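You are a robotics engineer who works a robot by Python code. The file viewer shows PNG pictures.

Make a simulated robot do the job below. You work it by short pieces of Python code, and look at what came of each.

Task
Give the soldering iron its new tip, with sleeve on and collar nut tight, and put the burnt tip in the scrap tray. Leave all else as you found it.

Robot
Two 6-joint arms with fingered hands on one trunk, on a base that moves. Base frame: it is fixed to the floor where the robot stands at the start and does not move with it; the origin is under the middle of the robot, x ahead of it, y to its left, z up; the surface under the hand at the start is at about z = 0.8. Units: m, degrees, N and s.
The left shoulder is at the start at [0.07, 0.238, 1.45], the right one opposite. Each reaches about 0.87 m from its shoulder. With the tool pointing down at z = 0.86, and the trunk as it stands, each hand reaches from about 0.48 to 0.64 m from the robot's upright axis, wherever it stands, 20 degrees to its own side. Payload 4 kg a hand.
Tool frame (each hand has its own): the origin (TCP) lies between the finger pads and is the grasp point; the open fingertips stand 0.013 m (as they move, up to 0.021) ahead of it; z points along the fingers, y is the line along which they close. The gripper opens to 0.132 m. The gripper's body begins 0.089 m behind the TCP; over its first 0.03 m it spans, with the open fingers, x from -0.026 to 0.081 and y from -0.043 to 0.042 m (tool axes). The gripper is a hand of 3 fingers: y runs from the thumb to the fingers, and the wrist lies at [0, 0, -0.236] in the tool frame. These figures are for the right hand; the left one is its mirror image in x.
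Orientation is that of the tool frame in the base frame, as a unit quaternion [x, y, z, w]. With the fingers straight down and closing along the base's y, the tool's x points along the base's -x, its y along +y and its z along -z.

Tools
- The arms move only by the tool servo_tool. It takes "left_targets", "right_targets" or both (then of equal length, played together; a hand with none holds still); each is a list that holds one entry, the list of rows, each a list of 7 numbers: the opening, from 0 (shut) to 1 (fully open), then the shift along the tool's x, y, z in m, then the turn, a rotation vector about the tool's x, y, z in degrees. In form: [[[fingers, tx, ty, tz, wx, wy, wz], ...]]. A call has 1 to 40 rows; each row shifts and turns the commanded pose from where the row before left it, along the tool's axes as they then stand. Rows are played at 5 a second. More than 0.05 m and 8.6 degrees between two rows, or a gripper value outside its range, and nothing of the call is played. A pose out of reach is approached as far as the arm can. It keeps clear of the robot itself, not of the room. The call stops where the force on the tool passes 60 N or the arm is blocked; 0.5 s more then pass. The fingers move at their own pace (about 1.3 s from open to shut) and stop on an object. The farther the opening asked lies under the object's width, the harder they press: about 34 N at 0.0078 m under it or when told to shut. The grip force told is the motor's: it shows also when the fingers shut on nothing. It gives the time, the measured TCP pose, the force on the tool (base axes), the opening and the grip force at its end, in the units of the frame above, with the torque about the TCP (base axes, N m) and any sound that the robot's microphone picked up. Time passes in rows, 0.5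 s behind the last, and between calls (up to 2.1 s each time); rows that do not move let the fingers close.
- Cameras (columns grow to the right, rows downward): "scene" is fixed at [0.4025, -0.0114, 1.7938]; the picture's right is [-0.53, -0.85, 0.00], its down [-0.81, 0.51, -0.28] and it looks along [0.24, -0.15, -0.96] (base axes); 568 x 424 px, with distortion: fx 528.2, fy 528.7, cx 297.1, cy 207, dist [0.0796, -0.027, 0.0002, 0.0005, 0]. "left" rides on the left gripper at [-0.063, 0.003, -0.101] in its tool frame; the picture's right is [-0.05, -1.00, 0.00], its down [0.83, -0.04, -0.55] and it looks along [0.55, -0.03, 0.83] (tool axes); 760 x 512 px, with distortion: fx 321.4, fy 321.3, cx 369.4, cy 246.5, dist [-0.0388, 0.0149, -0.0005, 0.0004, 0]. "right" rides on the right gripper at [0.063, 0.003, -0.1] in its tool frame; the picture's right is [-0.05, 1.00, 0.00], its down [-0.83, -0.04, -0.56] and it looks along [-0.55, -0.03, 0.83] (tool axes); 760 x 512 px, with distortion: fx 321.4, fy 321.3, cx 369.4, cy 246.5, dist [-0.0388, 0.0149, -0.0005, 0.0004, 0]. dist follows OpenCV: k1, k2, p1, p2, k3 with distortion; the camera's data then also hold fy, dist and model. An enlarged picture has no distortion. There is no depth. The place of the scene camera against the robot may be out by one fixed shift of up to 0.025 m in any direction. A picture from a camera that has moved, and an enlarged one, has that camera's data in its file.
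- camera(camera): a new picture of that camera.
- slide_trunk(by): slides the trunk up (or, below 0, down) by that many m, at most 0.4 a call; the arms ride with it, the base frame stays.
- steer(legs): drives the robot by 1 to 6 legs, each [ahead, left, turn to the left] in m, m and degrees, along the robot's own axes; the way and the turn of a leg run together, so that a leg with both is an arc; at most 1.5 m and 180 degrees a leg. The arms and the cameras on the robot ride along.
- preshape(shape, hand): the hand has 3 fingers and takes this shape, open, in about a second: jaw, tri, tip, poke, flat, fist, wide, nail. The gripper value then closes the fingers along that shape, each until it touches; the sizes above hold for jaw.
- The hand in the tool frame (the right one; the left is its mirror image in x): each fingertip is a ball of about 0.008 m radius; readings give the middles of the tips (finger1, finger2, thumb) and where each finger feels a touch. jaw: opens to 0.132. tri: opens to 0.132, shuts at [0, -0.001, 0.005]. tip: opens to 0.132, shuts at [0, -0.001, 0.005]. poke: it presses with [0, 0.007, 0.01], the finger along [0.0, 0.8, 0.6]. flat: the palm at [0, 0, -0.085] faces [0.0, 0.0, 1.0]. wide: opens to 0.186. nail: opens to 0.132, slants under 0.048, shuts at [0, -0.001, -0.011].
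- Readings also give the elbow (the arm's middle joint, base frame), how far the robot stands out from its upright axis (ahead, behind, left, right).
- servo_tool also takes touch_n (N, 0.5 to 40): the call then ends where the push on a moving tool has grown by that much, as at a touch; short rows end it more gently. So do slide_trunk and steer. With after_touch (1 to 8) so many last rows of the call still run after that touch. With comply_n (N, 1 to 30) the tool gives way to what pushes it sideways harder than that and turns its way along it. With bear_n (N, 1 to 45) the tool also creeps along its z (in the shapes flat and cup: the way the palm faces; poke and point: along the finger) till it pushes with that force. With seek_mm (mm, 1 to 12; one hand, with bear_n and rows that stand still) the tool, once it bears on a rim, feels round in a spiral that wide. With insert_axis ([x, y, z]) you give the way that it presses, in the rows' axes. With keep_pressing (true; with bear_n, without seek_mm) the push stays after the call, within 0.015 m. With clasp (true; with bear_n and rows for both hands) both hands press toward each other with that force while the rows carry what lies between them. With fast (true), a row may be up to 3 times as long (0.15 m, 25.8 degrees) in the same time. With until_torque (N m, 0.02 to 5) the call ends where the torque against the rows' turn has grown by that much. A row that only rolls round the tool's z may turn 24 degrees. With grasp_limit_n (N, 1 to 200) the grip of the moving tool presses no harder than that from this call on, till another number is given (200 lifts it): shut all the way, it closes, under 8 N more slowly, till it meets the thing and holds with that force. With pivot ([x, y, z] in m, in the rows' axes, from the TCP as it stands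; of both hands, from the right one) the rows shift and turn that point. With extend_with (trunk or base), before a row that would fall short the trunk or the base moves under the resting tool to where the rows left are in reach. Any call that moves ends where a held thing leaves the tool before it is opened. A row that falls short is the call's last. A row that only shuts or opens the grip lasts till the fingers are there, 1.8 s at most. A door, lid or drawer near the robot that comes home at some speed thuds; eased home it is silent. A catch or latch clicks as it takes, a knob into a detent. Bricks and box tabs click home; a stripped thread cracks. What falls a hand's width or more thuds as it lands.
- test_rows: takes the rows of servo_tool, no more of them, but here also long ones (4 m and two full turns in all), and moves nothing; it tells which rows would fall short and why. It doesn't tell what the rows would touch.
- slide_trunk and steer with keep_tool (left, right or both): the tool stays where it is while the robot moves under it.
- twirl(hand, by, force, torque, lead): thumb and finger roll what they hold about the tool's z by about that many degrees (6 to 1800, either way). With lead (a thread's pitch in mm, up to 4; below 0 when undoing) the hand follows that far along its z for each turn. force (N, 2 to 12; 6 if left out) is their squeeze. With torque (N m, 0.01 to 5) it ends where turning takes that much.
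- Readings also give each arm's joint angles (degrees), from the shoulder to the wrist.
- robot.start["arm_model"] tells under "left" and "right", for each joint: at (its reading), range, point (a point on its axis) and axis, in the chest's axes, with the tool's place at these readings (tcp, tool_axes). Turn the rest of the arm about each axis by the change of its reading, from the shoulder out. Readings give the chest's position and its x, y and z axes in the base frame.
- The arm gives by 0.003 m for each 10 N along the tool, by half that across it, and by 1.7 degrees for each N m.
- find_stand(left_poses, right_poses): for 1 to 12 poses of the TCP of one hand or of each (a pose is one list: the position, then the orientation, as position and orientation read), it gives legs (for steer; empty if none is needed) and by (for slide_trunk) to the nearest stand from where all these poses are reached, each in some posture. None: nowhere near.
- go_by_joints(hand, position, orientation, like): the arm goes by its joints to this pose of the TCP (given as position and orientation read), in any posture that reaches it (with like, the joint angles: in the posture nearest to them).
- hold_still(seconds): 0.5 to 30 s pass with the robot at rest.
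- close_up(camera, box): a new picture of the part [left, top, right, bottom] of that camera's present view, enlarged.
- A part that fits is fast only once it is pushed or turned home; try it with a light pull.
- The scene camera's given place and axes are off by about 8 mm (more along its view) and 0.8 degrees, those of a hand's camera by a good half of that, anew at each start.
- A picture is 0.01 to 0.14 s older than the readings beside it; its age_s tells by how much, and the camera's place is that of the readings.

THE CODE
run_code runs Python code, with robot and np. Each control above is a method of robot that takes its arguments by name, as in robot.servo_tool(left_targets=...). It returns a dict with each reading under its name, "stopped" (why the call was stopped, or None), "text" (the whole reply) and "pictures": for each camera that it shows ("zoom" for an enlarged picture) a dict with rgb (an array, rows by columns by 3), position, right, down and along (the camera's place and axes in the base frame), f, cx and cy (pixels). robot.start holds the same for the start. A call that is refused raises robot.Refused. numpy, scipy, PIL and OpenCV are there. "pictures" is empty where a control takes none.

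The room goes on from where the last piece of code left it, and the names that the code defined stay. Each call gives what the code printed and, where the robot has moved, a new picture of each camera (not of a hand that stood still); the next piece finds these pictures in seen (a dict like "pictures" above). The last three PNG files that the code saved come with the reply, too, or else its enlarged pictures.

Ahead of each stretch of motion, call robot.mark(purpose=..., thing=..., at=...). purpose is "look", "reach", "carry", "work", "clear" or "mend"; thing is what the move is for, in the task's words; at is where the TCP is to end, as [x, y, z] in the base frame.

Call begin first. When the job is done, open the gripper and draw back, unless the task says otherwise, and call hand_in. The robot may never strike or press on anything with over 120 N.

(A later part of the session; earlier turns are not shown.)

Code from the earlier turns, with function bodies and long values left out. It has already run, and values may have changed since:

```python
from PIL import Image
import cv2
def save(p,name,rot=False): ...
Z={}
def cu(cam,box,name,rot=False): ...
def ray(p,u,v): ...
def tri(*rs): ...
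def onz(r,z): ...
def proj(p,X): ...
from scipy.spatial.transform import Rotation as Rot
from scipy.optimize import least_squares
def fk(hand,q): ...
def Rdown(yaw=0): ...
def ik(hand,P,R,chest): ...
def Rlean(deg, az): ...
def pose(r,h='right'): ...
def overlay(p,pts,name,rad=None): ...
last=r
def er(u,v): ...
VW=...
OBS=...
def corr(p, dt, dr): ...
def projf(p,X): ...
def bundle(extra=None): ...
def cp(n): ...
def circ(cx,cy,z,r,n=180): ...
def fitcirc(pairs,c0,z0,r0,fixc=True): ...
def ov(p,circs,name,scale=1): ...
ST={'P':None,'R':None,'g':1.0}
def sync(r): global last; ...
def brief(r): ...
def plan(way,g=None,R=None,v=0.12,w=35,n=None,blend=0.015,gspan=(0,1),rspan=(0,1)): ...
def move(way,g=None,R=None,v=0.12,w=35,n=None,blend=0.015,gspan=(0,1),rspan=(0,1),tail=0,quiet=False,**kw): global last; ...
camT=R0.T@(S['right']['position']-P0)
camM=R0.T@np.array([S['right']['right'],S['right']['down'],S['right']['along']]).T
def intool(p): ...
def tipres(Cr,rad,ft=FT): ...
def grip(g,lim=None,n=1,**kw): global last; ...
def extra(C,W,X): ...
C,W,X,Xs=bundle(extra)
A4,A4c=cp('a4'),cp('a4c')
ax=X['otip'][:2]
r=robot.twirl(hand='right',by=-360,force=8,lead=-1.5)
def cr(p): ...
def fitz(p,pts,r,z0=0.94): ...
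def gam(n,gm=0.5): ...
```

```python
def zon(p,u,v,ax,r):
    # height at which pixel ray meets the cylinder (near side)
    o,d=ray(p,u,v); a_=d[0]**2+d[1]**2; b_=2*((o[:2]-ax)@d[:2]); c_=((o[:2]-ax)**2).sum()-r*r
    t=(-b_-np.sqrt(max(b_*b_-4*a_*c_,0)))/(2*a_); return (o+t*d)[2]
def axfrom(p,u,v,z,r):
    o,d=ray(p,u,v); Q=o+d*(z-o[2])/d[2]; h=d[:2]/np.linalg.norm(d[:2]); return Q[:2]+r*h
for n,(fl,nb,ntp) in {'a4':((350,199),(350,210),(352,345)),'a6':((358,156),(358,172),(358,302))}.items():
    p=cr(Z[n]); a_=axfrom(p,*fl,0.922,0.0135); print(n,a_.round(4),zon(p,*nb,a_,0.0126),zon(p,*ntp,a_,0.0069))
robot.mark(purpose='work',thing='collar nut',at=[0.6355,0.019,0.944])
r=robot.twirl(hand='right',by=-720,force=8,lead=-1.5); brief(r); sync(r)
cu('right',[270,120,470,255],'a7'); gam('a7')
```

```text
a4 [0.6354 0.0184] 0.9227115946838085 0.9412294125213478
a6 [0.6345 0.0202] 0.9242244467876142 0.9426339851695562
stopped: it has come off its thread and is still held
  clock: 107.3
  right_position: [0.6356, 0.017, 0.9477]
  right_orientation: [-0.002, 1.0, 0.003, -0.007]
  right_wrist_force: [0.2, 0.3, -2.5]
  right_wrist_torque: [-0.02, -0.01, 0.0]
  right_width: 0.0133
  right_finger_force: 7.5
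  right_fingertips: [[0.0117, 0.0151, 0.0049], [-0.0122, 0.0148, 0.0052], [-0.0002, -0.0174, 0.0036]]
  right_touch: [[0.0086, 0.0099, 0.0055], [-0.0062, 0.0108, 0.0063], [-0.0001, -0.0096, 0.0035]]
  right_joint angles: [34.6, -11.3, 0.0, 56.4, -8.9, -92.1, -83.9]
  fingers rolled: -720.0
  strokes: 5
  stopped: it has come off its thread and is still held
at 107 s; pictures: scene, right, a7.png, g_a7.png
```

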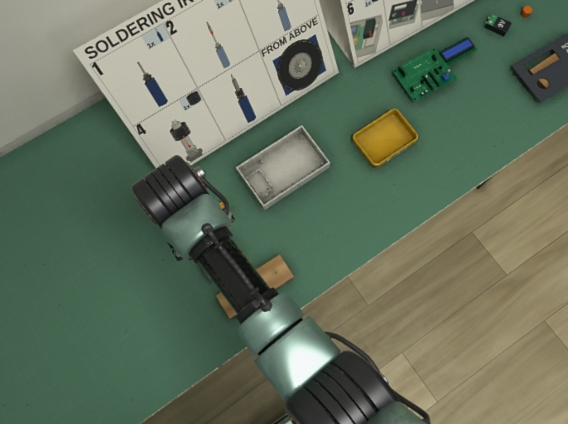

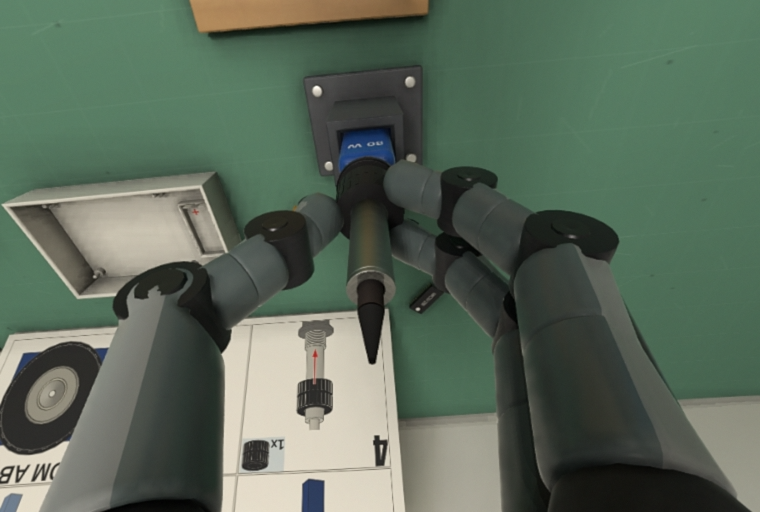

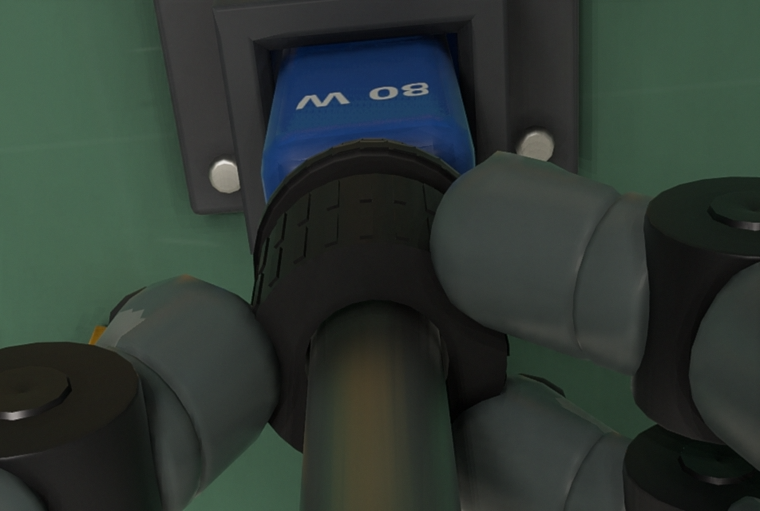

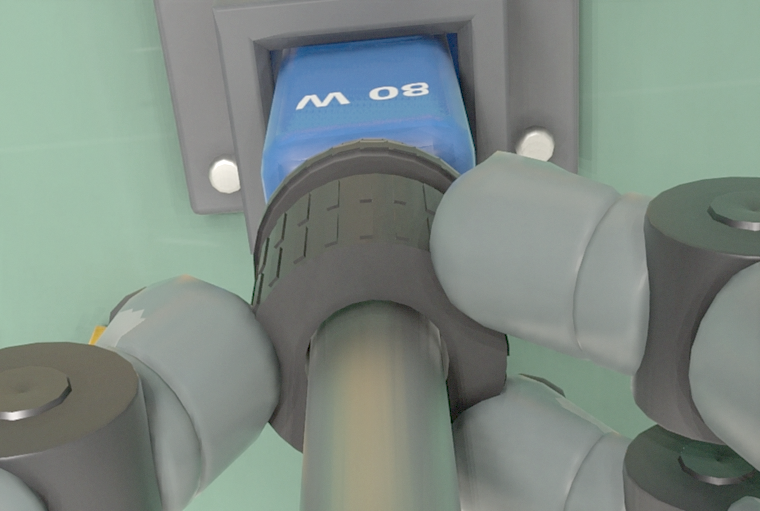

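```python
cu('right',[280,250,470,378],'c7')
p=cr(Z['a7']); a_=axfrom(p,372,150,0.922,0.0135); print(a_.round(4),zon(p,372,173,a_,0.0126),zon(p,376,300,a_,0.0069))
print(fitz(cr(Z['a4c']),[(264,135),(295,85),(362,63),(435,83),(466,135),(295,183),(440,180)],0.0063,0.98))
print(fitz(cr(Z['c6']),[(281,108),(311,58),(379,36),(453,56),(485,108),(312,157),(458,152)],0.0063,0.98))
r=robot.hold_still(seconds=0.5); brief(r)
```

```text
[0.6365 0.02  ] 0.9268172321125422 0.9461975792353202
(array([0.6352, 0.0195, 0.9838]), np.float64(0.11))
(array([0.6354, 0.0206, 0.9835]), np.float64(0.22))
stopped: None
  clock: 107.8
  right_position: [0.6356, 0.0171, 0.9475]
  right_orientation: [-0.002, 1.0, 0.003, -0.007]
  right_wrist_force: [0.4, -1.0, -3.8]
  right_mean force: [-0.08, -0.06, -2.45]
  right_wrist_torque: [0.01, -0.01, -0.01]
  right_width: 0.0128
  right_finger_force: 34.0
  right_fingertips: [[0.0116, 0.0136, 0.0055], [-0.012, 0.0136, 0.0047], [-0.001, -0.0152, 0.0038]]
  right_touch: [[0.0079, 0.0103, 0.0046], [-0.0083, 0.0107, 0.0047], [0.0, -0.0104, 0.004]]
  right_joint angles: [34.6, -11.3, 0.0, 56.4, -8.9, -92.1, -83.9]
at 108 s; pictures: scene, c7.png
```

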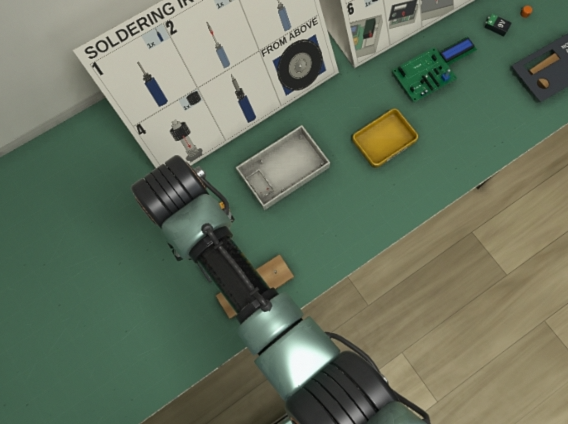

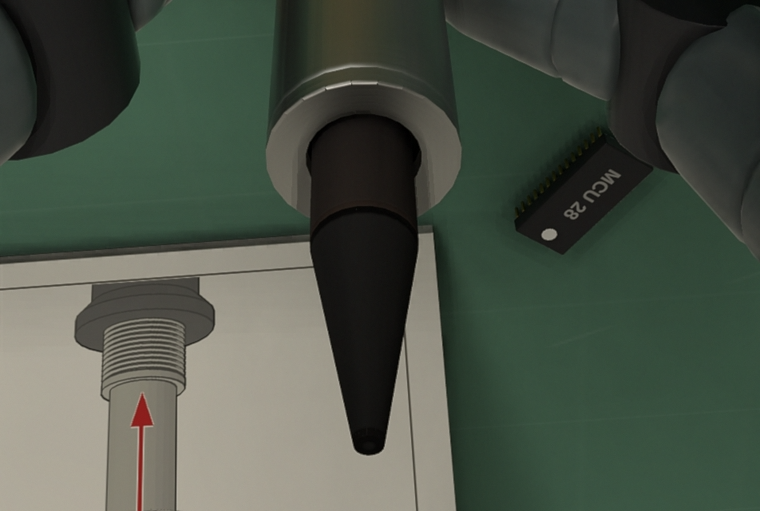

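```python
print(fitz(cr(Z['c7']),[(266,153),(296,104),(362,83),(432,103),(461,155),(295,204),(435,200)],0.0063,0.98))
for n,uv in (('a4c',(358,467)),('c6',(391,420)),('c7',(368,446))):
    print(n,Z[n]['position'],onz(ray(cr(Z[n]),*uv),1.0055))
# holder screw as a check of the camera pose
for n,uv in (('a4',(533,174)),('a7',(535,146))): print(n,onz(ray(cr(Z[n]),*uv),X['sFL'][2]))
# '80 W' lettering height on the handle face
for n,uv in (('a4',(372,128)),('a6',(372,94)),('a7',(384,93))):
    o,d=ray(cr(Z[n]),*uv); print(n,(o+d*(0.6222-o[0])/d[0]).round(4))
cu('right',[320,110,410,171],'n7'); gam('n7')
```

```text
(array([0.6362, 0.0201, 0.9878]), np.float64(0.15))
a4c [0.5713 0.023  1.0381] [0.6354 0.0195 1.0055]
c6 [0.5745 0.023  1.0412] [0.6355 0.0209 1.0055]
c7 [0.5753 0.0206 1.0495] [0.6424 0.0198 1.0055]
a4 [0.6599 0.0514 0.8144]
a7 [0.6591 0.052  0.8144]
a4 [0.6222 0.0219 0.8989]
a6 [0.6222 0.0227 0.8966]
a7 [0.6222 0.022  0.9032]
at 108 s; pictures: n7.png, g_n7.png
```

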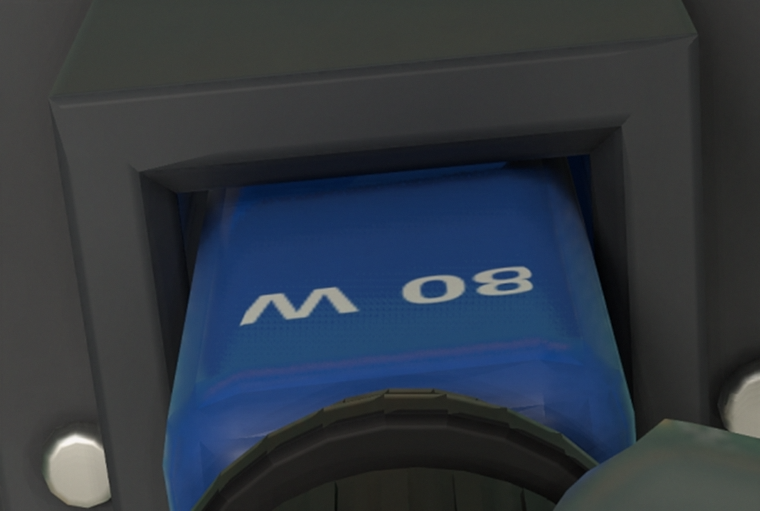

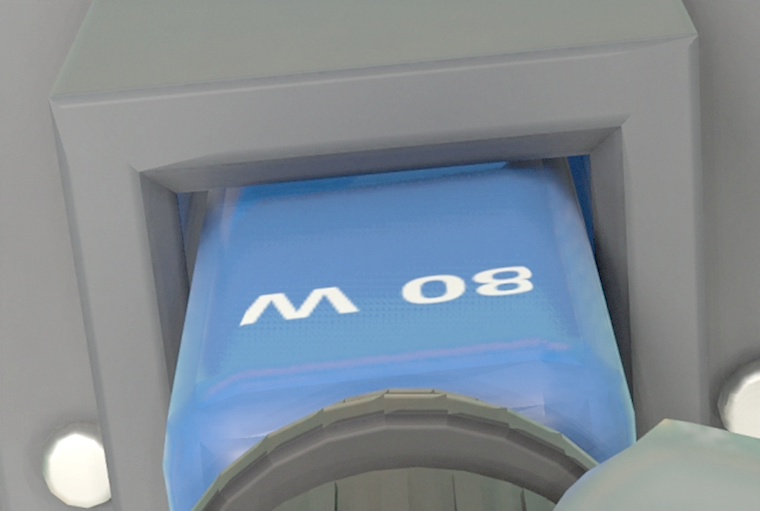

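```python
ST['P']=np.array([0.6356,0.0171,0.9475]); ST['R']=pose(last)[1]; ST['g']=0.0
robot.mark(purpose='mend',thing='soldering iron',at=[0.6354,0.0174,0.943])
r=move([(0.6352,0.0174,0.9429)],R=Rdown(0),n=3,tail=2,grasp_limit_n=12)
def rolls(deg,g):
    n=int(np.ceil(abs(deg)/22))+1
    w=np.ones(n); w[0]=w[-1]=0.5; w*=deg/w.sum()
    return [[g,0,0,0,0,0,float(x)] for x in w]
def play(rows,**kw):
    global last
    r=robot.servo_tool(right_targets=[rows],**kw); last=r
    if r['stopped'] or 'bear_n' in kw: sync(r)
    else:
        for row in rows:
            ST['P']=ST['P']+ST['R']@np.array(row[1:4]); ST['R']=ST['R']@Rot.from_rotvec(np.radians(row[4:7])).as_matrix()
    ST['g']=rows[-1][0]; brief(r)
    Pm,Rm=pose(r); print('  err mm',((Pm-ST['P'])*1e3).round(1),'deg',np.degrees(Rot.from_matrix(Rm@ST['R'].T).as_rotvec()).round(2))
    return r
robot.mark(purpose='work',thing='collar nut',at=[0.6352,0.0195,0.941])
d=ST['R'].T@(np.array([0.6352,0.0195,0.9408])-ST['P'])
r=play([[0.24,0,0,0,0,0,0],[0.24,*map(float,d),0,0,0]]+rolls(225,0.24)+[[0,0,0,0,0,0,0]],grasp_limit_n=12)
cu('right',[270,120,470,255],'a8'); gam('a8')
```

```text
stopped: None
  clock: 109.0
  right_position: [0.6376, 0.0185, 0.9429]
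  right_orientation: [-0.001, 1.0, -0.002, -0.001]
  right_wrist_force: [-0.7, -1.0, -0.2]
  right_mean force: [-0.74, -0.27, -1.07]
  right_wrist_torque: [0.01, -0.03, 0.01]
  right_width: 0.0131
  right_finger_force: 12.2
  right_fingertips: [[0.0116, 0.0136, 0.0055], [-0.012, 0.0136, 0.0047], [0.0002, -0.0163, 0.0036]]
  right_touch: [[0.0081, 0.0103, 0.0049], [-0.0076, 0.0111, 0.0049], [-0.0015, -0.01, 0.0047]]
  right_joint angles: [34.0, -11.6, 0.0, 56.5, -9.8, -90.9, -83.7]
  right joints allow a turn about the tool's z of: [250.0, -80.0]
  err mm [2.4 1.1 0. ] deg [-0.23  0.11  0.11]
stopped: None
  clock: 114.5
  right_position: [0.6359, 0.0206, 0.9414]
  right_orientation: [0.925, -0.379, -0.002, 0.003]
  right_wrist_force: [0.1, 0.4, -0.9]
  right_wrist_torque: [0.03, -0.03, 0.01]
  right_width: 0.0148
  right_finger_force: 9.3
  right_fingertips: [[0.0112, 0.0159, 0.0048], [-0.012, 0.0136, 0.0047], [0.0, -0.0169, 0.0033]]
  right_touch: [[0.0083, 0.0112, 0.0051], [-0.0069, 0.0104, 0.005], [-0.0009, -0.0097, 0.0043]]
  right_joint angles: [34.0, -11.7, 0.0, 56.1, -9.8, -90.7, 141.2]
  right joints allow a turn about the tool's z of: [30.0, -310.0]
  err mm [0.7 1.1 0.6] deg [-0.23  0.34  0.44]
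at 115 s; pictures: scene, right, a8.png, g_a8.png
```

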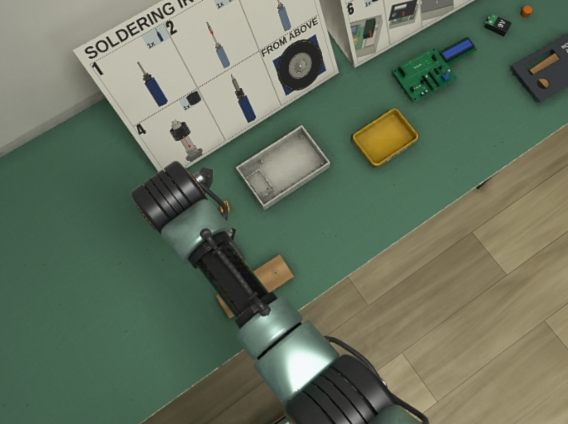

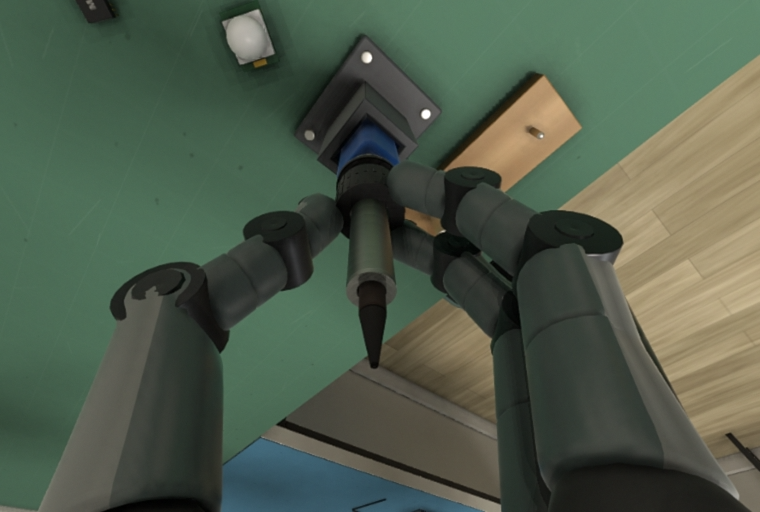

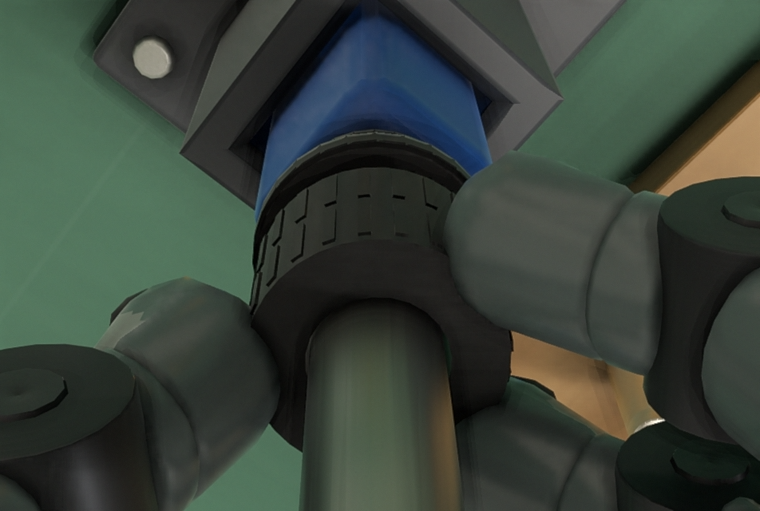

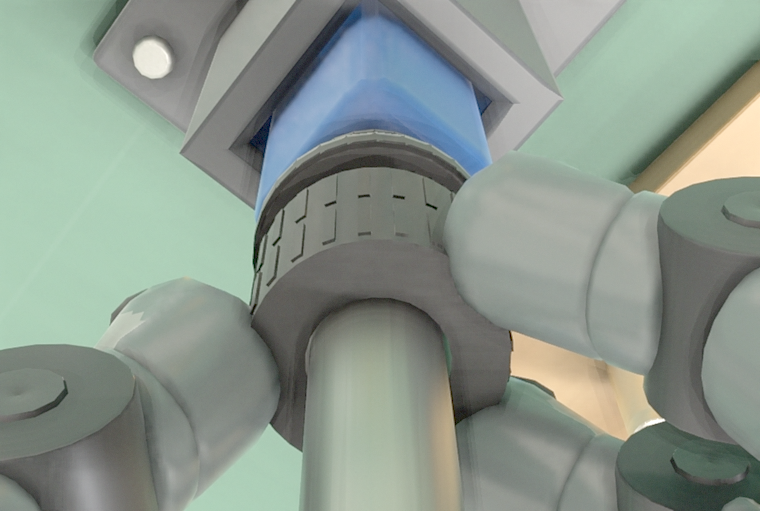

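```python
cu('right',[285,25,450,136],'a8b'); cu('right',[470,60,600,148],'a8c'); cu('right',[280,250,470,378],'c8')
r=play(rolls(-295,0.0),pivot=[0.0003,0.0014,0.0])
r=play([[0,0,0,-0.0016,0,0,0]]*2+[[0,0,0,0,0,0,0]]*4)
cu('right',[270,120,470,255],'a9'); gam('a9'); save(Z['a8b'],'a8b.png'); save(Z['a8c'],'a8c.png')
```

```text
stopped: None
  clock: 118.0
  right_position: [0.6366, 0.0191, 0.9422]
  right_orientation: [-0.575, 0.818, 0.0, -0.003]
  right_wrist_force: [-0.8, 0.9, 0.5]
  right_wrist_torque: [0.0, -0.01, -0.02]
  right_width: 0.0147
  right_finger_force: 8.2
  right_fingertips: [[0.0112, 0.0159, 0.0048], [-0.012, 0.0136, 0.0047], [0.0, -0.0169, 0.0033]]
  right_touch: [[0.0079, 0.0107, 0.0047], [-0.0068, 0.0099, 0.0051], [-0.0015, -0.0095, 0.0035]]
  right_joint angles: [34.4, -11.5, 0.0, 55.5, -9.5, -90.6, -153.7]
  right joints allow a turn about the tool's z of: [320.0, -10.0]
  err mm [ 1.4 -0.4  1.4] deg [-0.2   0.28  0.21]
stopped: None
  clock: 119.2
  right_position: [0.637, 0.0184, 0.9426]
  right_orientation: [-0.575, 0.818, 0.0, -0.002]
  right_wrist_force: [0.6, 0.3, -2.3]
  right_mean force: [0.75, 0.2, -2.62]
  right_wrist_torque: [0.01, -0.02, -0.02]
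  right_width: 0.0144
  right_finger_force: 12.0
  right_fingertips: [[0.0112, 0.0159, 0.0048], [-0.012, 0.0136, 0.0047], [0.0005, -0.0163, 0.0041]]
  right_touch: [[0.0079, 0.0109, 0.0049], [-0.0072, 0.0101, 0.0047], [-0.0006, -0.0098, 0.0038]]
  right_joint angles: [34.2, -11.6, 0.0, 56.3, -9.6, -91.0, -153.6]
  right joints allow a turn about the tool's z of: [320.0, -10.0]
  err mm [ 1.8 -1.1 -1.4] deg [-0.13  0.19  0.21]
at 119 s; pictures: scene, right, g_a9.png, a8b.png, a8c.png
```

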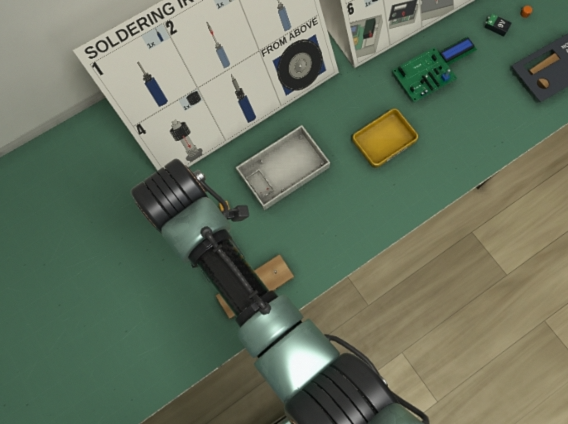

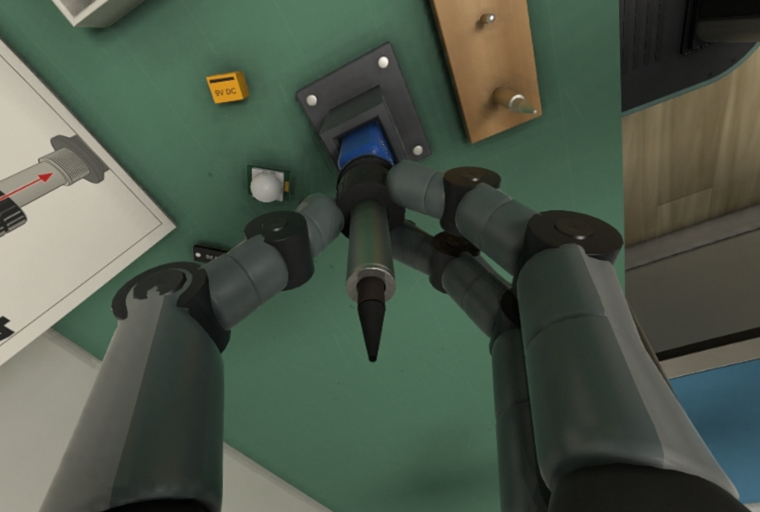

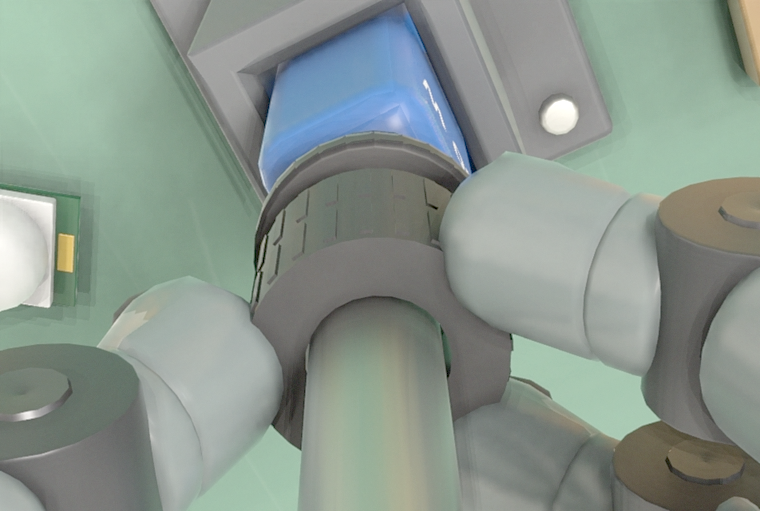

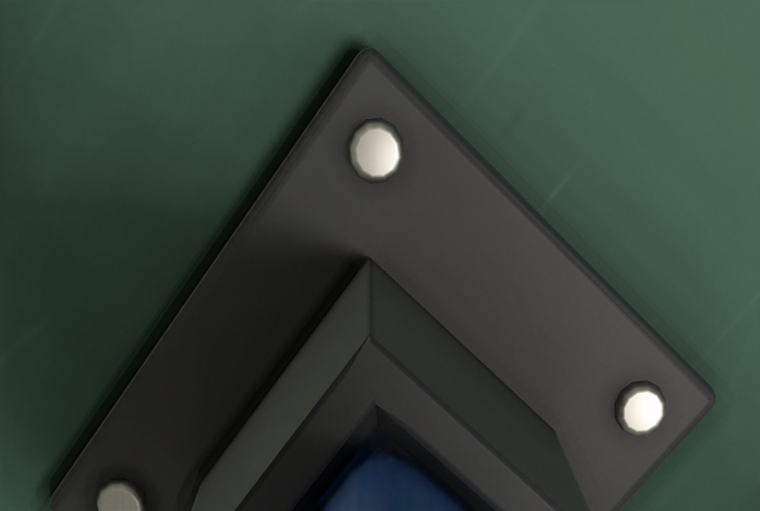

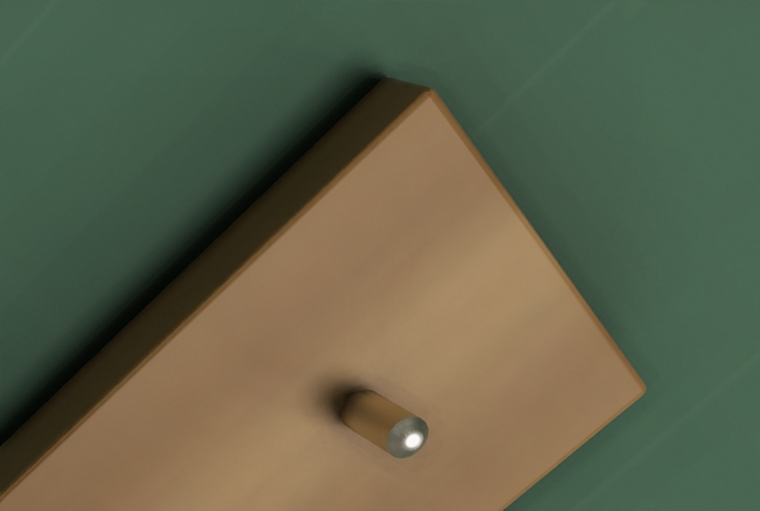

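```python
cu('right',[280,250,470,378],'c9'); save(Z['c8'],'c8.png')
cu('right',[440,0,600,150],'b9')
Z['s9']=robot.close_up(camera='right',box=[280,35,450,170])['pictures']['zoom']
print(Z['c8']['position'],Z['c9']['position'])
```

```text
[ 0.6789 -0.0246  1.0422] [ 0.6131 -0.0388  1.0456]
at 119 s; pictures: c9.png, c8.png, b9.png
```

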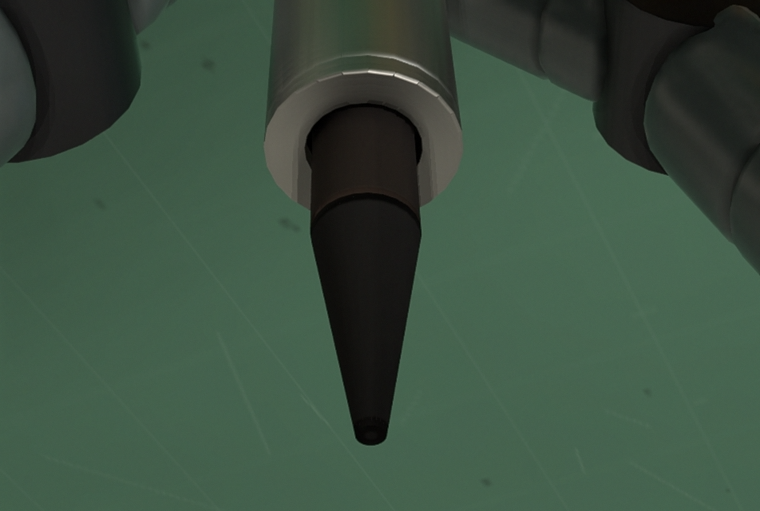

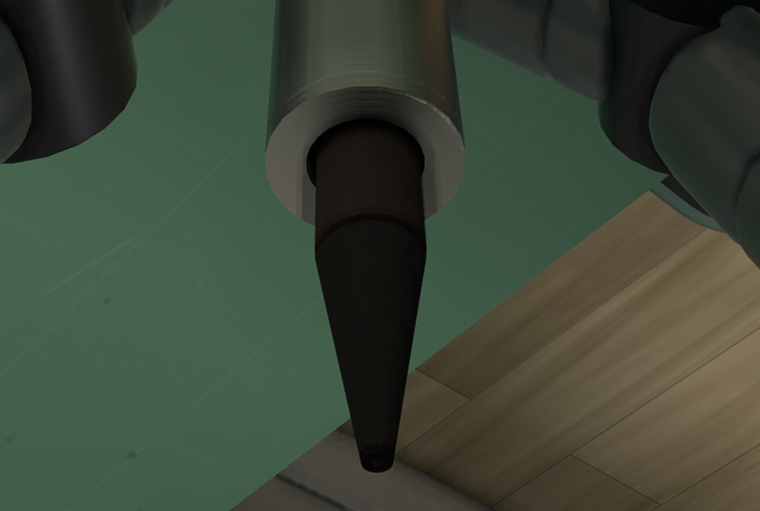

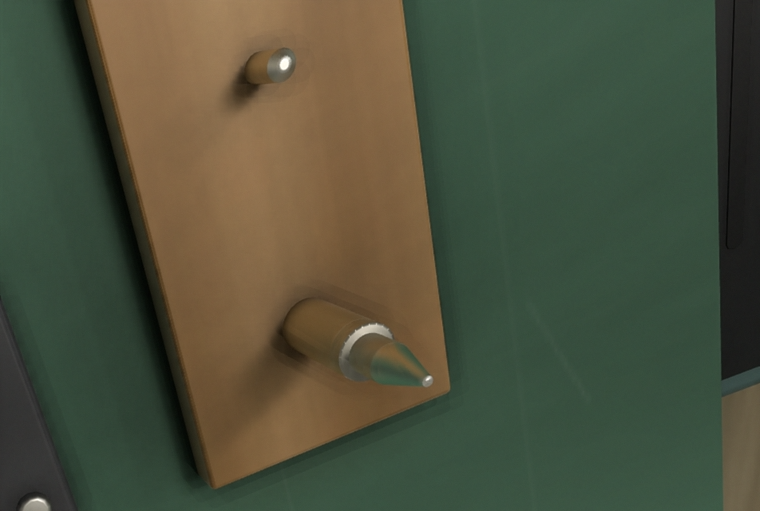

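```python
def centre(r):
    t=np.array(r['right_fingertips'])[:,:2]; A=2*(t[1:]-t[0]); b=(t[1:]**2).sum(1)-(t[0]**2).sum()
    c=np.linalg.solve(A,b); return c,np.linalg.norm(t[0]-c)
def stroke(back,fwd,down=0.002):
    Pm,Rm=pose(last)
    # bring tool axis onto the iron's axis while the fingers are open
    d=ST['R'].T@np.array([0.6352-ST['P'][0]-0.0003,0.0195-ST['P'][1]-0.0003,0.0])
    r=play([[0,0,0,down,0,0,0],[0,0,0,0,0,0,0],[0.24,0,0,0,0,0,0],[0.24,*map(float,d),0,0,0]]+rolls(back,0.24)+[[0,0,0,0,0,0,0]],grasp_limit_n=12)
    c,Rr=centre(r); print('centre',(c*1e3).round(1),Rr)
    r=play(rolls(fwd,0.0),pivot=[float(c[0])*0.7,float(c[1])+0.0004,0.0])
    r=play([[0,0,0,-0.0016,0,0,0]]*2+[[0,0,0,0,0,0,0]]*4)
    return r
print(ST['P'])
robot.mark(purpose='work',thing='collar nut',at=[0.6352,0.0195,0.945])
r=stroke(300,-300)
cu('right',[270,120,470,255],'a10'); gam('a10'); cu('right',[280,250,470,378],'c10')
```

```text
[0.6352 0.0195 0.944 ]
stopped: None
  clock: 125.3
  right_position: [0.6363, 0.0186, 0.9429]
  right_orientation: [0.907, -0.422, -0.001, 0.001]
  right_wrist_force: [-0.1, 1.0, -0.1]
  right_wrist_torque: [0.02, -0.01, -0.02]
  right_width: 0.0172
  right_finger_force: 12.5
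  right_fingertips: [[0.0122, 0.0146, 0.0051], [-0.0122, 0.0164, 0.0048], [-0.0006, -0.0172, 0.0041]]
  right_touch: [[0.0086, 0.0101, 0.0049], [-0.0091, 0.0115, 0.0053], [-0.001, -0.0114, 0.0046]]
  right_joint angles: [34.0, -11.5, 0.0, 56.2, -9.5, -90.7, 146.3]
  right joints allow a turn about the tool's z of: [20.0, -310.0]
  err mm [ 1.4 -0.6  0.9] deg [-0.06  0.15  0.1 ]
centre [-1.   1.5] 0.018656840613607555
stopped: None
  clock: 128.7
  right_position: [0.6361, 0.0171, 0.9426]
  right_orientation: [-0.576, 0.818, 0.0, 0.0]
  right_wrist_force: [0.1, 0.0, 0.2]
  right_wrist_torque: [0.01, 0.0, 0.01]
  right_width: 0.0164
  right_finger_force: 8.8
  right_fingertips: [[0.0122, 0.0146, 0.0051], [-0.0117, 0.0176, 0.0051], [0.0006, -0.016, 0.0046]]
  right_touch: [[0.008, 0.0108, 0.0056], [-0.0094, 0.0117, 0.0056], [-0.0018, -0.01, 0.0045]]
  right_joint angles: [33.9, -11.2, 0.0, 56.7, -9.2, -90.9, -154.2]
  right joints allow a turn about the tool's z of: [320.0, -10.0]
  err mm [ 1.2 -2.1  0.6] deg [ 0.  -0.   0.3]
stopped: None
  clock: 130.0
  right_position: [0.6358, 0.016, 0.9469]
  right_orientation: [-0.575, 0.818, 0.001, 0.0]
  right_wrist_force: [0.5, -0.6, -0.2]
  right_mean force: [0.38, -0.1, -0.09]
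  right_wrist_torque: [-0.03, 0.03, 0.01]
  right_width: 0.0163
  right_finger_force: 8.2
  right_fingertips: [[0.0122, 0.0146, 0.0051], [-0.0117, 0.0176, 0.0051], [0.0006, -0.016, 0.0046]]
  right_touch: [[0.008, 0.0097, 0.0053], [-0.0103, 0.0111, 0.0044], [-0.0025, -0.0096, 0.0035]]
  right_joint angles: [33.8, -11.3, 0.0, 57.3, -9.2, -91.5, -154.0]
  right joints allow a turn about the tool's z of: [320.0, -10.0]
  err mm [ 0.9 -3.2  1.7] deg [0.09 0.07 0.21]
at 130 s; pictures: scene, a10.png, g_a10.png, c10.png
```

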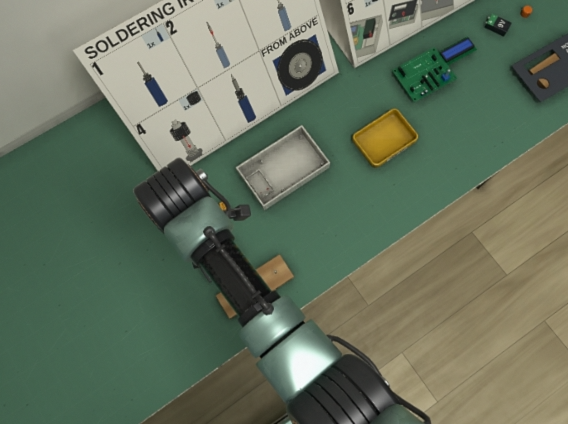

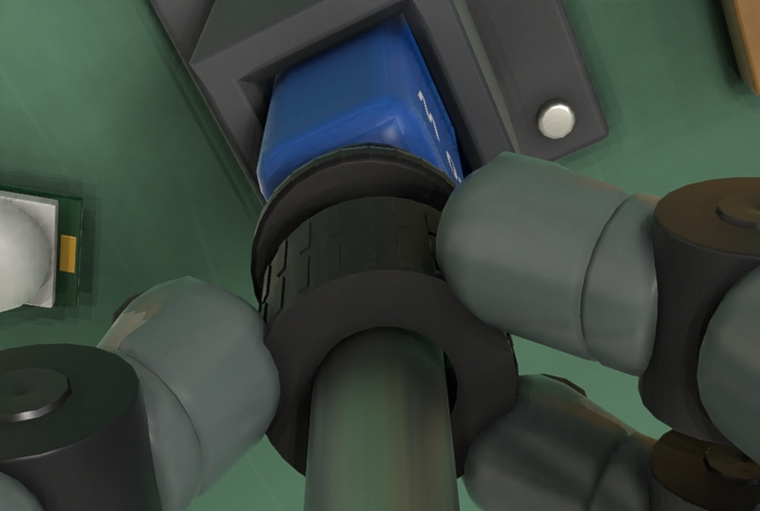

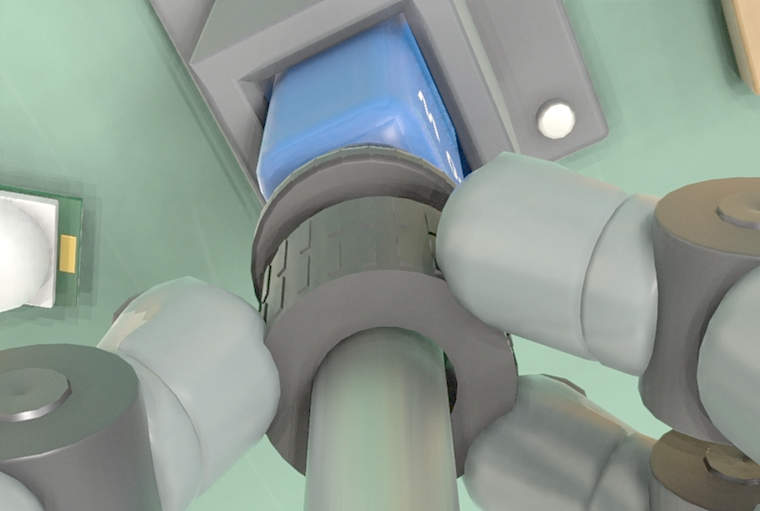

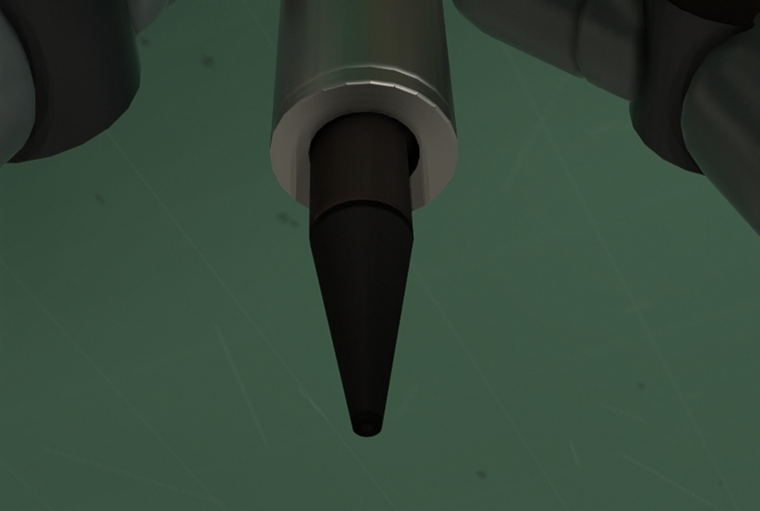

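```python
VW.update({'a8b':('right',6),'a8c':('right',6),'a8':('right',6),'b9':('right',7),'a9':('right',7),'s9':('right',7)})
def blob(p,u,v,rad=30,thr=None):
    g=p['rgb'].astype(float).mean(2); u=int(round(u));v=int(round(v))
    u0,v0=max(u-rad,0),max(v-rad,0); sub=g[v0:v+rad,u0:u+rad]
    t=thr or (sub.max()+np.median(g[v0:v+rad,u0:u+rad][0]))/2
    m=(sub>t).astype(np.uint8); nlab,lab,stt,cen=cv2.connectedComponentsWithStats(m); i=1+np.argmax(stt[1:,4])
    return cen[i]+[u0,v0]
s9=cr(Z['s9'])
for k in ('sNR','sFR','sNL'):
    uv=projf(s9,X[k]); bb=blob(s9,*uv,40); print(k,uv.round(1),bb.round(1)); OBS[k].append(('s9',*bb))
for k,o in [('sFR',('a8b',375,150)),('sNR',('a8b',640,407)),('hFR',('a8b',369,337)),('sFL',('a8',152,58)),('peg3',('a8c',412,440)),('wNR',('a8c',646,389)),('peg2',('b9',284,63)),('ntip',('b9',428,380)),('wFL',('b9',215,488)),('wNL',('b9',451,391)),('hNR',('a8',563,96))]:
    print(k,projf(cr(Z[o[0]]),X[k]).round(1),o); OBS[k].append(o)
def extra(C,W,X):
    return [(X['otip'][0]-0.6351)/0.001,(X['otip'][1]-0.0195)/0.001,(X['sFL'][2]-X['sNL'][2])/0.0003]
C,W,X,Xs=bundle(extra)
print('bundle tool',(camM@C['right'][:3]*1e3).round(2))
for k in ('otip','ntip','peg2','peg3','wFL','sNL','plus','k3'): print(k,X[k].round(4))
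print('holder centre',(X['hNL']+X['hFR'])/2,(X['sNL']+X['sFR'])/2)
for v in W: print(v,(W[v][:3]*1e3).round(1),np.degrees(W[v][3:]).round(2))
```

```text
sNR [453.6 113.8] [449.5 102.6]
sFR [189.6 254.8] [187.  241.4]
sNL [580.3 441.8] [579.5 426.2]
sFR [384.9 167.3] ('a8b', 375, 150)
sNR [647.7 423.3] ('a8b', 640, 407)
hFR [379.7 357.8] ('a8b', 369, 337)
sFL [161.   68.1] ('a8', 152, 58)
peg3 [415.5 457.5] ('a8c', 412, 440)
wNR [653.2 409.8] ('a8c', 646, 389)
peg2 [285.8  75.2] ('b9', 284, 63)
ntip [427.5 389.6] ('b9', 428, 380)
wFL [217.3 494.5] ('b9', 215, 488)
wNL [451.  396.8] ('b9', 451, 391)
hNR [567.9 111.8] ('a8', 563, 96)
cost 25.878090453466896 272
right [0.8 6.5 1.7] [-0.58  0.56  0.02] sd [0.5 1.8 2.7] [0.14 0.14 0.16]
left [0.6 0.4 1.6] [-0.01  0.25 -0.12] sd [1.6 2.1 2.7] [0.22 0.22 0.23]
scene [ 0.9  2.  -7.8] [-0.48 -0.01 -0.05] sd [3.3 3.1 4.7] [0.19 0.2  0.25]
bundle tool [-6.37  0.47 -2.22]
otip [0.6361 0.0193 1.0057]
ntip [0.5471 0.0338 0.8712]
peg2 [ 0.5479 -0.0115  0.8305]
peg3 [ 0.5486 -0.0567  0.8306]
wFL [0.5713 0.0591 0.817 ]
sNL [0.6084 0.0493 0.8143]
plus [ 0.6998 -0.1301  0.808 ]
k3 [0.8195 0.0629 0.8124]
holder centre [0.63581424 0.0193634  0.87524016] [0.63590535 0.0192889  0.814285  ]
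0 [-0.1 -0.3 -0.1] [ 0.   -0.01 -0.06]
1 [ 1.  -0.1  0.3] [0.03 0.06 0.05]
2 [0. 0. 0.] [-0.    0.01 -0.  ]
3 [ 0.  0. -0.] [-0. -0. -0.]
4 [-0.4  0.6 -0.1] [-0.07 -0.02  0.01]
5 [ 0.1 -0.3 -0.2] [ 0.06 -0.01 -0.01]
6 [ 0.3 -0.   0. ] [0.01 0.03 0.05]
7 [-0.3  0.4  0.2] [-0.06 -0.03 -0.03]
at 130 s; pictures: none, as the robot has not moved
```

```python
def ct(n): return corr(intool(Z[n] if isinstance(n,str) else n),C['right'][:3],C['right'][3:])
def fit3(p,items,z0):
    # items: list of (pts, r, dz) sharing one axis along z
    def res(x):
        out=[]
        for pts,r_,dz in items:
            for u,v in pts:
                o,d=ray(p,u,v); Q=o+d*(x[2]+dz-o[2])/d[2]; out.append(np.hypot(*(Q[:2]-x[:2]))-r_)
        return np.array(out)*1e3
    o,d=ray(p,*np.mean(items[0][0],0)); Q=o+d*(z0-o[2])/d[2]
    s=least_squares(res,Q,x_scale=1e-3); return (s.x*1e3).round(1),np.abs(s.fun).max().round(2)
print('nut top',fit3(ct('a10'),[([(275,325),(320,283),(383,269),(440,277),(515,360),(517,385),(268,435),(300,473)],0.0127,0),([(313,380),(335,343),(385,327),(435,343),(457,385)],0.0069,0)],-0.005))
print('sleeve top',fit3(ct('c10'),[([(270,153),(298,103),(365,82),(432,103),(458,150),(295,200),(430,197)],0.0063,0)],-0.04))
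o,d=ray(ct('c10'),367,428); print('tip',o+d*((0.9469-1.0057)-o[2])/d[2])
Pm,Rm=pose(last); print('iron axis in tool',Rm.T@(np.array([0.6359,0.0193,Pm[2]])-Pm)*1e3)
print('cam-derived TCP',Z['c10']['position']-Rm@camT, ST['P'])
```

```text
nut top (array([-2.6,  2.7, -3.1]), np.float64(0.23))
sleeve top (array([ -2.2,   2. , -39. ]), np.float64(0.15))
tip [-0.00502056  0.00188902 -0.0588    ]
iron axis in tool [-3.13894474  1.02322921  0.00528512]
cam-derived TCP [0.63600365 0.01621634 0.94558992] [0.6349 0.0192 0.9452]
at 130 s; pictures: none, as the robot has not moved
```

```python
robot.mark(purpose='carry',thing='collar nut',at=[0.548,-0.0115,0.833])
P=ST['P'].copy()
r=move([P+[0.0012,-0.0001,0.004],P+[0.0012,0.0,0.042]],v=0.045,blend=0.002,tail=0)
cu('right',[290,110,470,340],'a11'); gam('a11')
```

```text
stopped: None
  clock: 131.9
  right_position: [0.6367, 0.0171, 0.9885]
  right_orientation: [-0.575, 0.818, 0.001, 0.0]
  right_wrist_force: [-0.1, -0.9, -0.1]
  right_wrist_torque: [0.0, 0.0, -0.01]
  right_width: 0.0155
  right_finger_force: 8.6
  right_fingertips: [[0.0119, 0.014, 0.005], [-0.0117, 0.0176, 0.0051], [0.0006, -0.016, 0.0046]]
  right_touch: [[0.007, 0.0091, 0.0053], [-0.0102, 0.0112, 0.0055], [-0.0024, -0.0109, 0.0038]]
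  right_joint angles: [33.9, -12.2, 0.0, 64.6, -10.0, -98.9, -154.9]
  right joints allow a turn about the tool's z of: [320.0, -10.0]
  err mm [ 0.6 -2.1  1.3] deg [0.09 0.07 0.21]
at 132 s; pictures: scene, right, a11.png, g_a11.png
```

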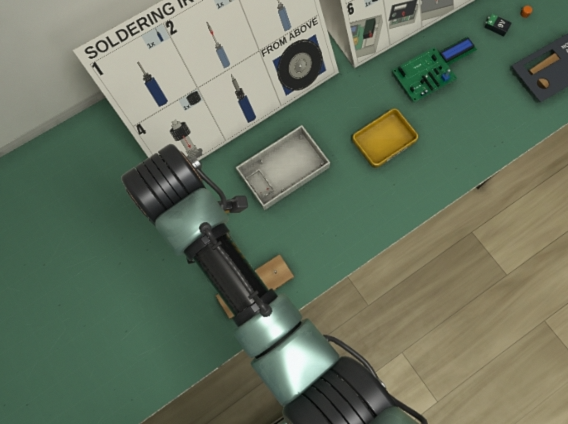

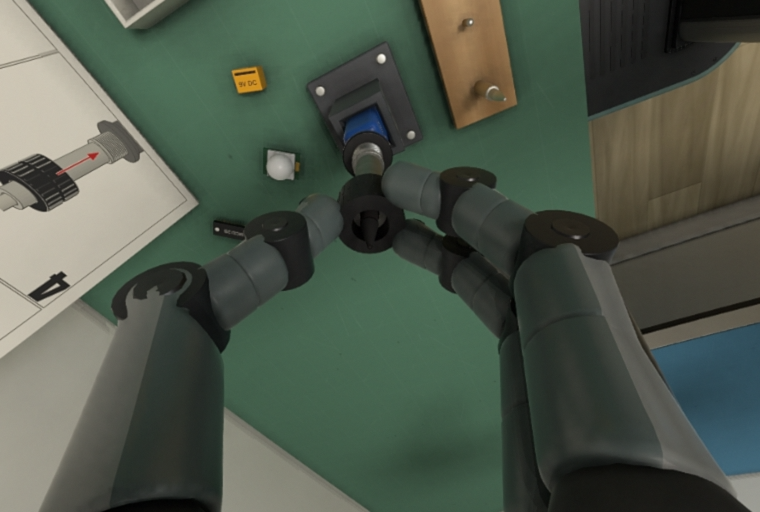

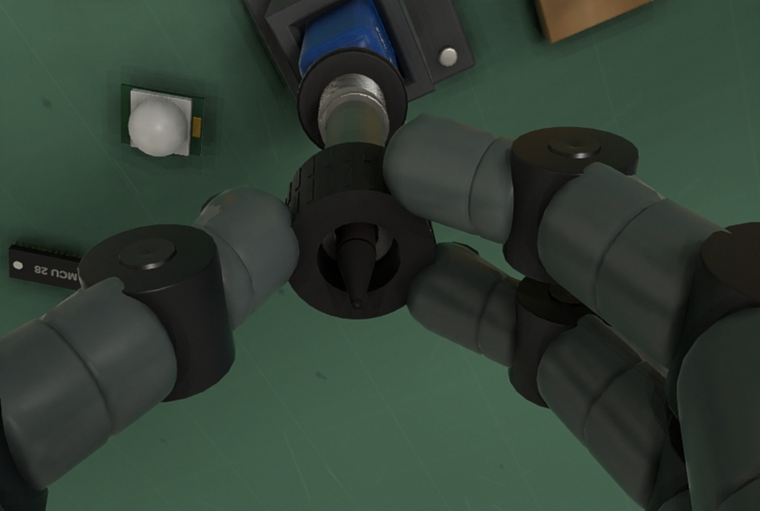

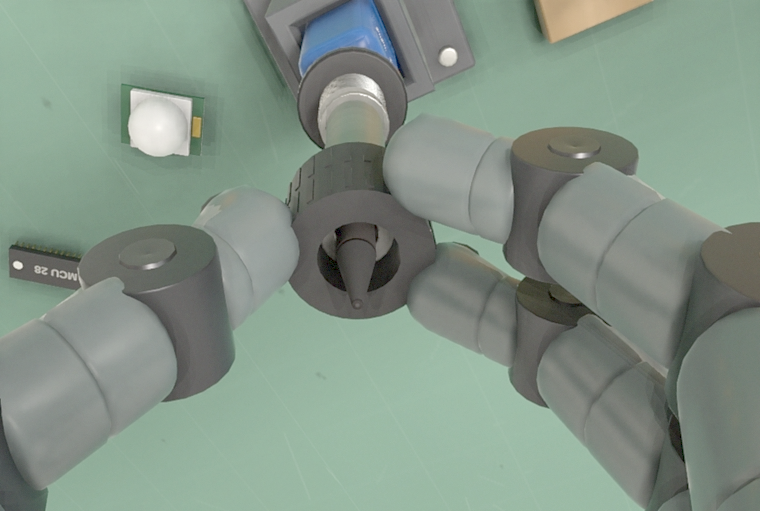

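```python
nutT=fit3(ct('a11'),[([(291,240),(310,205),(357,190),(395,198),(300,293),(357,319),(400,305)],0.0127,0),([(317,260),(330,233),(359,222),(388,233),(400,260),(330,286),(388,286)],0.0069,0)],-0.003); print(nutT)
nutT=nutT[0]/1e3
bias=np.array([0.0008,-0.0022,0.001])   # measured minus commanded
ST['P']=ST['P']+bias
Rn=Rdown(70)
tgt=np.r_[X['peg2'][:2],0]-Rn@np.r_[nutT[:2],0]; print(tgt)
P=ST['P'].copy()
way=[[P[0],P[1],1.040],[0.585,0.002,1.036],[tgt[0],tgt[1],0.96],[tgt[0],tgt[1],0.858]]
rows=plan(way,R=Rn,v=0.11,blend=[0.010,0.03,0.04])[0]; print(len(rows)); t=robot.test_rows(right_targets=[rows]); print(t['text'])
```

```text
(array([-6. ,  2.3,  0.3]), np.float64(0.68))
[ 0.54803504 -0.0179112   0.        ]
17
right hand would fall short: row 6, 7, 8, 9, 10, 11, 12 (row 6: the arm would meet the robot's body; short by 0.017 m and 0.0 degrees; another posture of the arm reaches the last pose; with extend_with the robot looks for a place from which the rows are in reach)
right fingertips at the last pose, as now bent (base frame): [[0.531, -0.026, 0.853], [0.536, -0.002, 0.853], [0.563, -0.024, 0.854]]
at 132 s; pictures: scene
```

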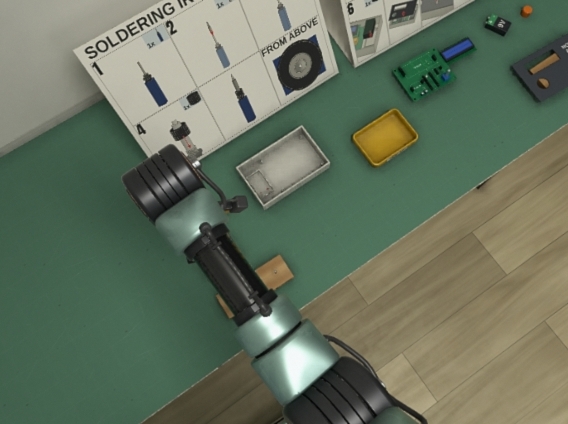

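```python
def okpose(P,R):
    row=[0.0,*map(float,ST['R'].T@(np.array(P)-ST['P'])),*map(float,np.degrees(Rot.from_matrix(ST['R'].T@R).as_rotvec()))]
    t=robot.test_rows(right_targets=[[row]])['text']
    return t
import re
def code(t):
    if 'fall short' not in t or 'no row' in t: return '  ok '
    m=re.findall(r'short by ([0-9.]+) m and ([0-9.]+)',t)
    return ('B' if 'body' in t else 'J')+(m[0][0][1:] if m else '?')
print(okpose([0.548,-0.012,0.84],Rn))
for y in (0.034,0.01,-0.012,-0.057):
    print('y',y,' x: .548 .57 .59 .61 .636')
    for z in (1.06,1.03,1.0,0.97,0.94,0.91,0.88,0.84):
        print(z,[code(okpose([x,y,z],Rdown(50))) for x in (0.548,0.57,0.59,0.61,0.636)])
```

```text
every row is in reach
right fingertips at the last pose, as now bent (base frame): [[0.531, -0.02, 0.835], [0.536, 0.004, 0.835], [0.563, -0.019, 0.836]]
y 0.034  x: .548 .57 .59 .61 .636
1.06 ['B.094', 'B.077', 'B.062', 'B.046', 'B.008']
1.03 ['B.08', 'B.062', 'B.045', 'B.03', '  ok ']
1.0 ['B.073', 'B.052', 'B.034', 'B.018', '  ok ']
0.97 ['B.073', 'B.054', 'B.034', 'B.018', '  ok ']
0.94 ['B.081', 'B.061', 'B.043', 'B.023', '  ok ']
0.91 ['B.092', 'B.074', 'B.053', 'B.015', '  ok ']
0.88 ['B.107', 'B.087', 'B.058', '  ok ', '  ok ']
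0.84 ['B.127', 'B.1', '  ok ', '  ok ', 'J.013']
y 0.01  x: .548 .57 .59 .61 .636
1.06 ['B.087', 'B.067', 'B.047', 'B.007', '  ok ']
1.03 ['B.074', 'B.053', 'B.033', 'B.003', '  ok ']
1.0 ['B.067', 'B.044', 'B.023', '  ok ', '  ok ']
0.97 ['B.067', 'B.044', 'B.021', '  ok ', '  ok ']
0.94 ['B.073', 'B.049', 'B.023', '  ok ', '  ok ']
0.91 ['B.083', 'B.056', 'B.012', '  ok ', '  ok ']
0.88 ['B.093', 'B.058', '  ok ', '  ok ', '  ok ']
0.84 ['B.104', '  ok ', '  ok ', '  ok ', 'J.005']
y -0.012  x: .548 .57 .59 .61 .636
1.06 ['B.078', 'B.048', 'J.004', '  ok ', '  ok ']
1.03 ['B.067', 'B.037', '  ok ', '  ok ', '  ok ']
1.0 ['B.06', 'B.029', '  ok ', '  ok ', '  ok ']
0.97 ['B.058', 'B.025', '  ok ', '  ok ', '  ok ']
0.94 ['B.061', 'B.019', '  ok ', '  ok ', '  ok ']
0.91 ['B.065', '  ok ', '  ok ', '  ok ', '  ok ']
0.88 ['B.064', '  ok ', '  ok ', '  ok ', '  ok ']
0.84 ['  ok ', '  ok ', '  ok ', '  ok ', '  ok ']
y -0.057  x: .548 .57 .59 .61 .636
1.06 ['J.036', 'J.024', 'J.011', '  ok ', '  ok ']
1.03 ['  ok ', '  ok ', '  ok ', '  ok ', '  ok ']
1.0 ['  ok ', '  ok ', '  ok ', '  ok ', '  ok ']
0.97 ['  ok ', '  ok ', '  ok ', '  ok ', '  ok ']
0.94 ['  ok ', '  ok ', '  ok ', '  ok ', '  ok ']
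0.91 ['  ok ', '  ok ', '  ok ', '  ok ', '  ok ']
0.88 ['  ok ', '  ok ', '  ok ', '  ok ', '  ok ']
0.84 ['  ok ', '  ok ', '  ok ', '  ok ', '  ok ']
at 132 s; pictures: scene
```

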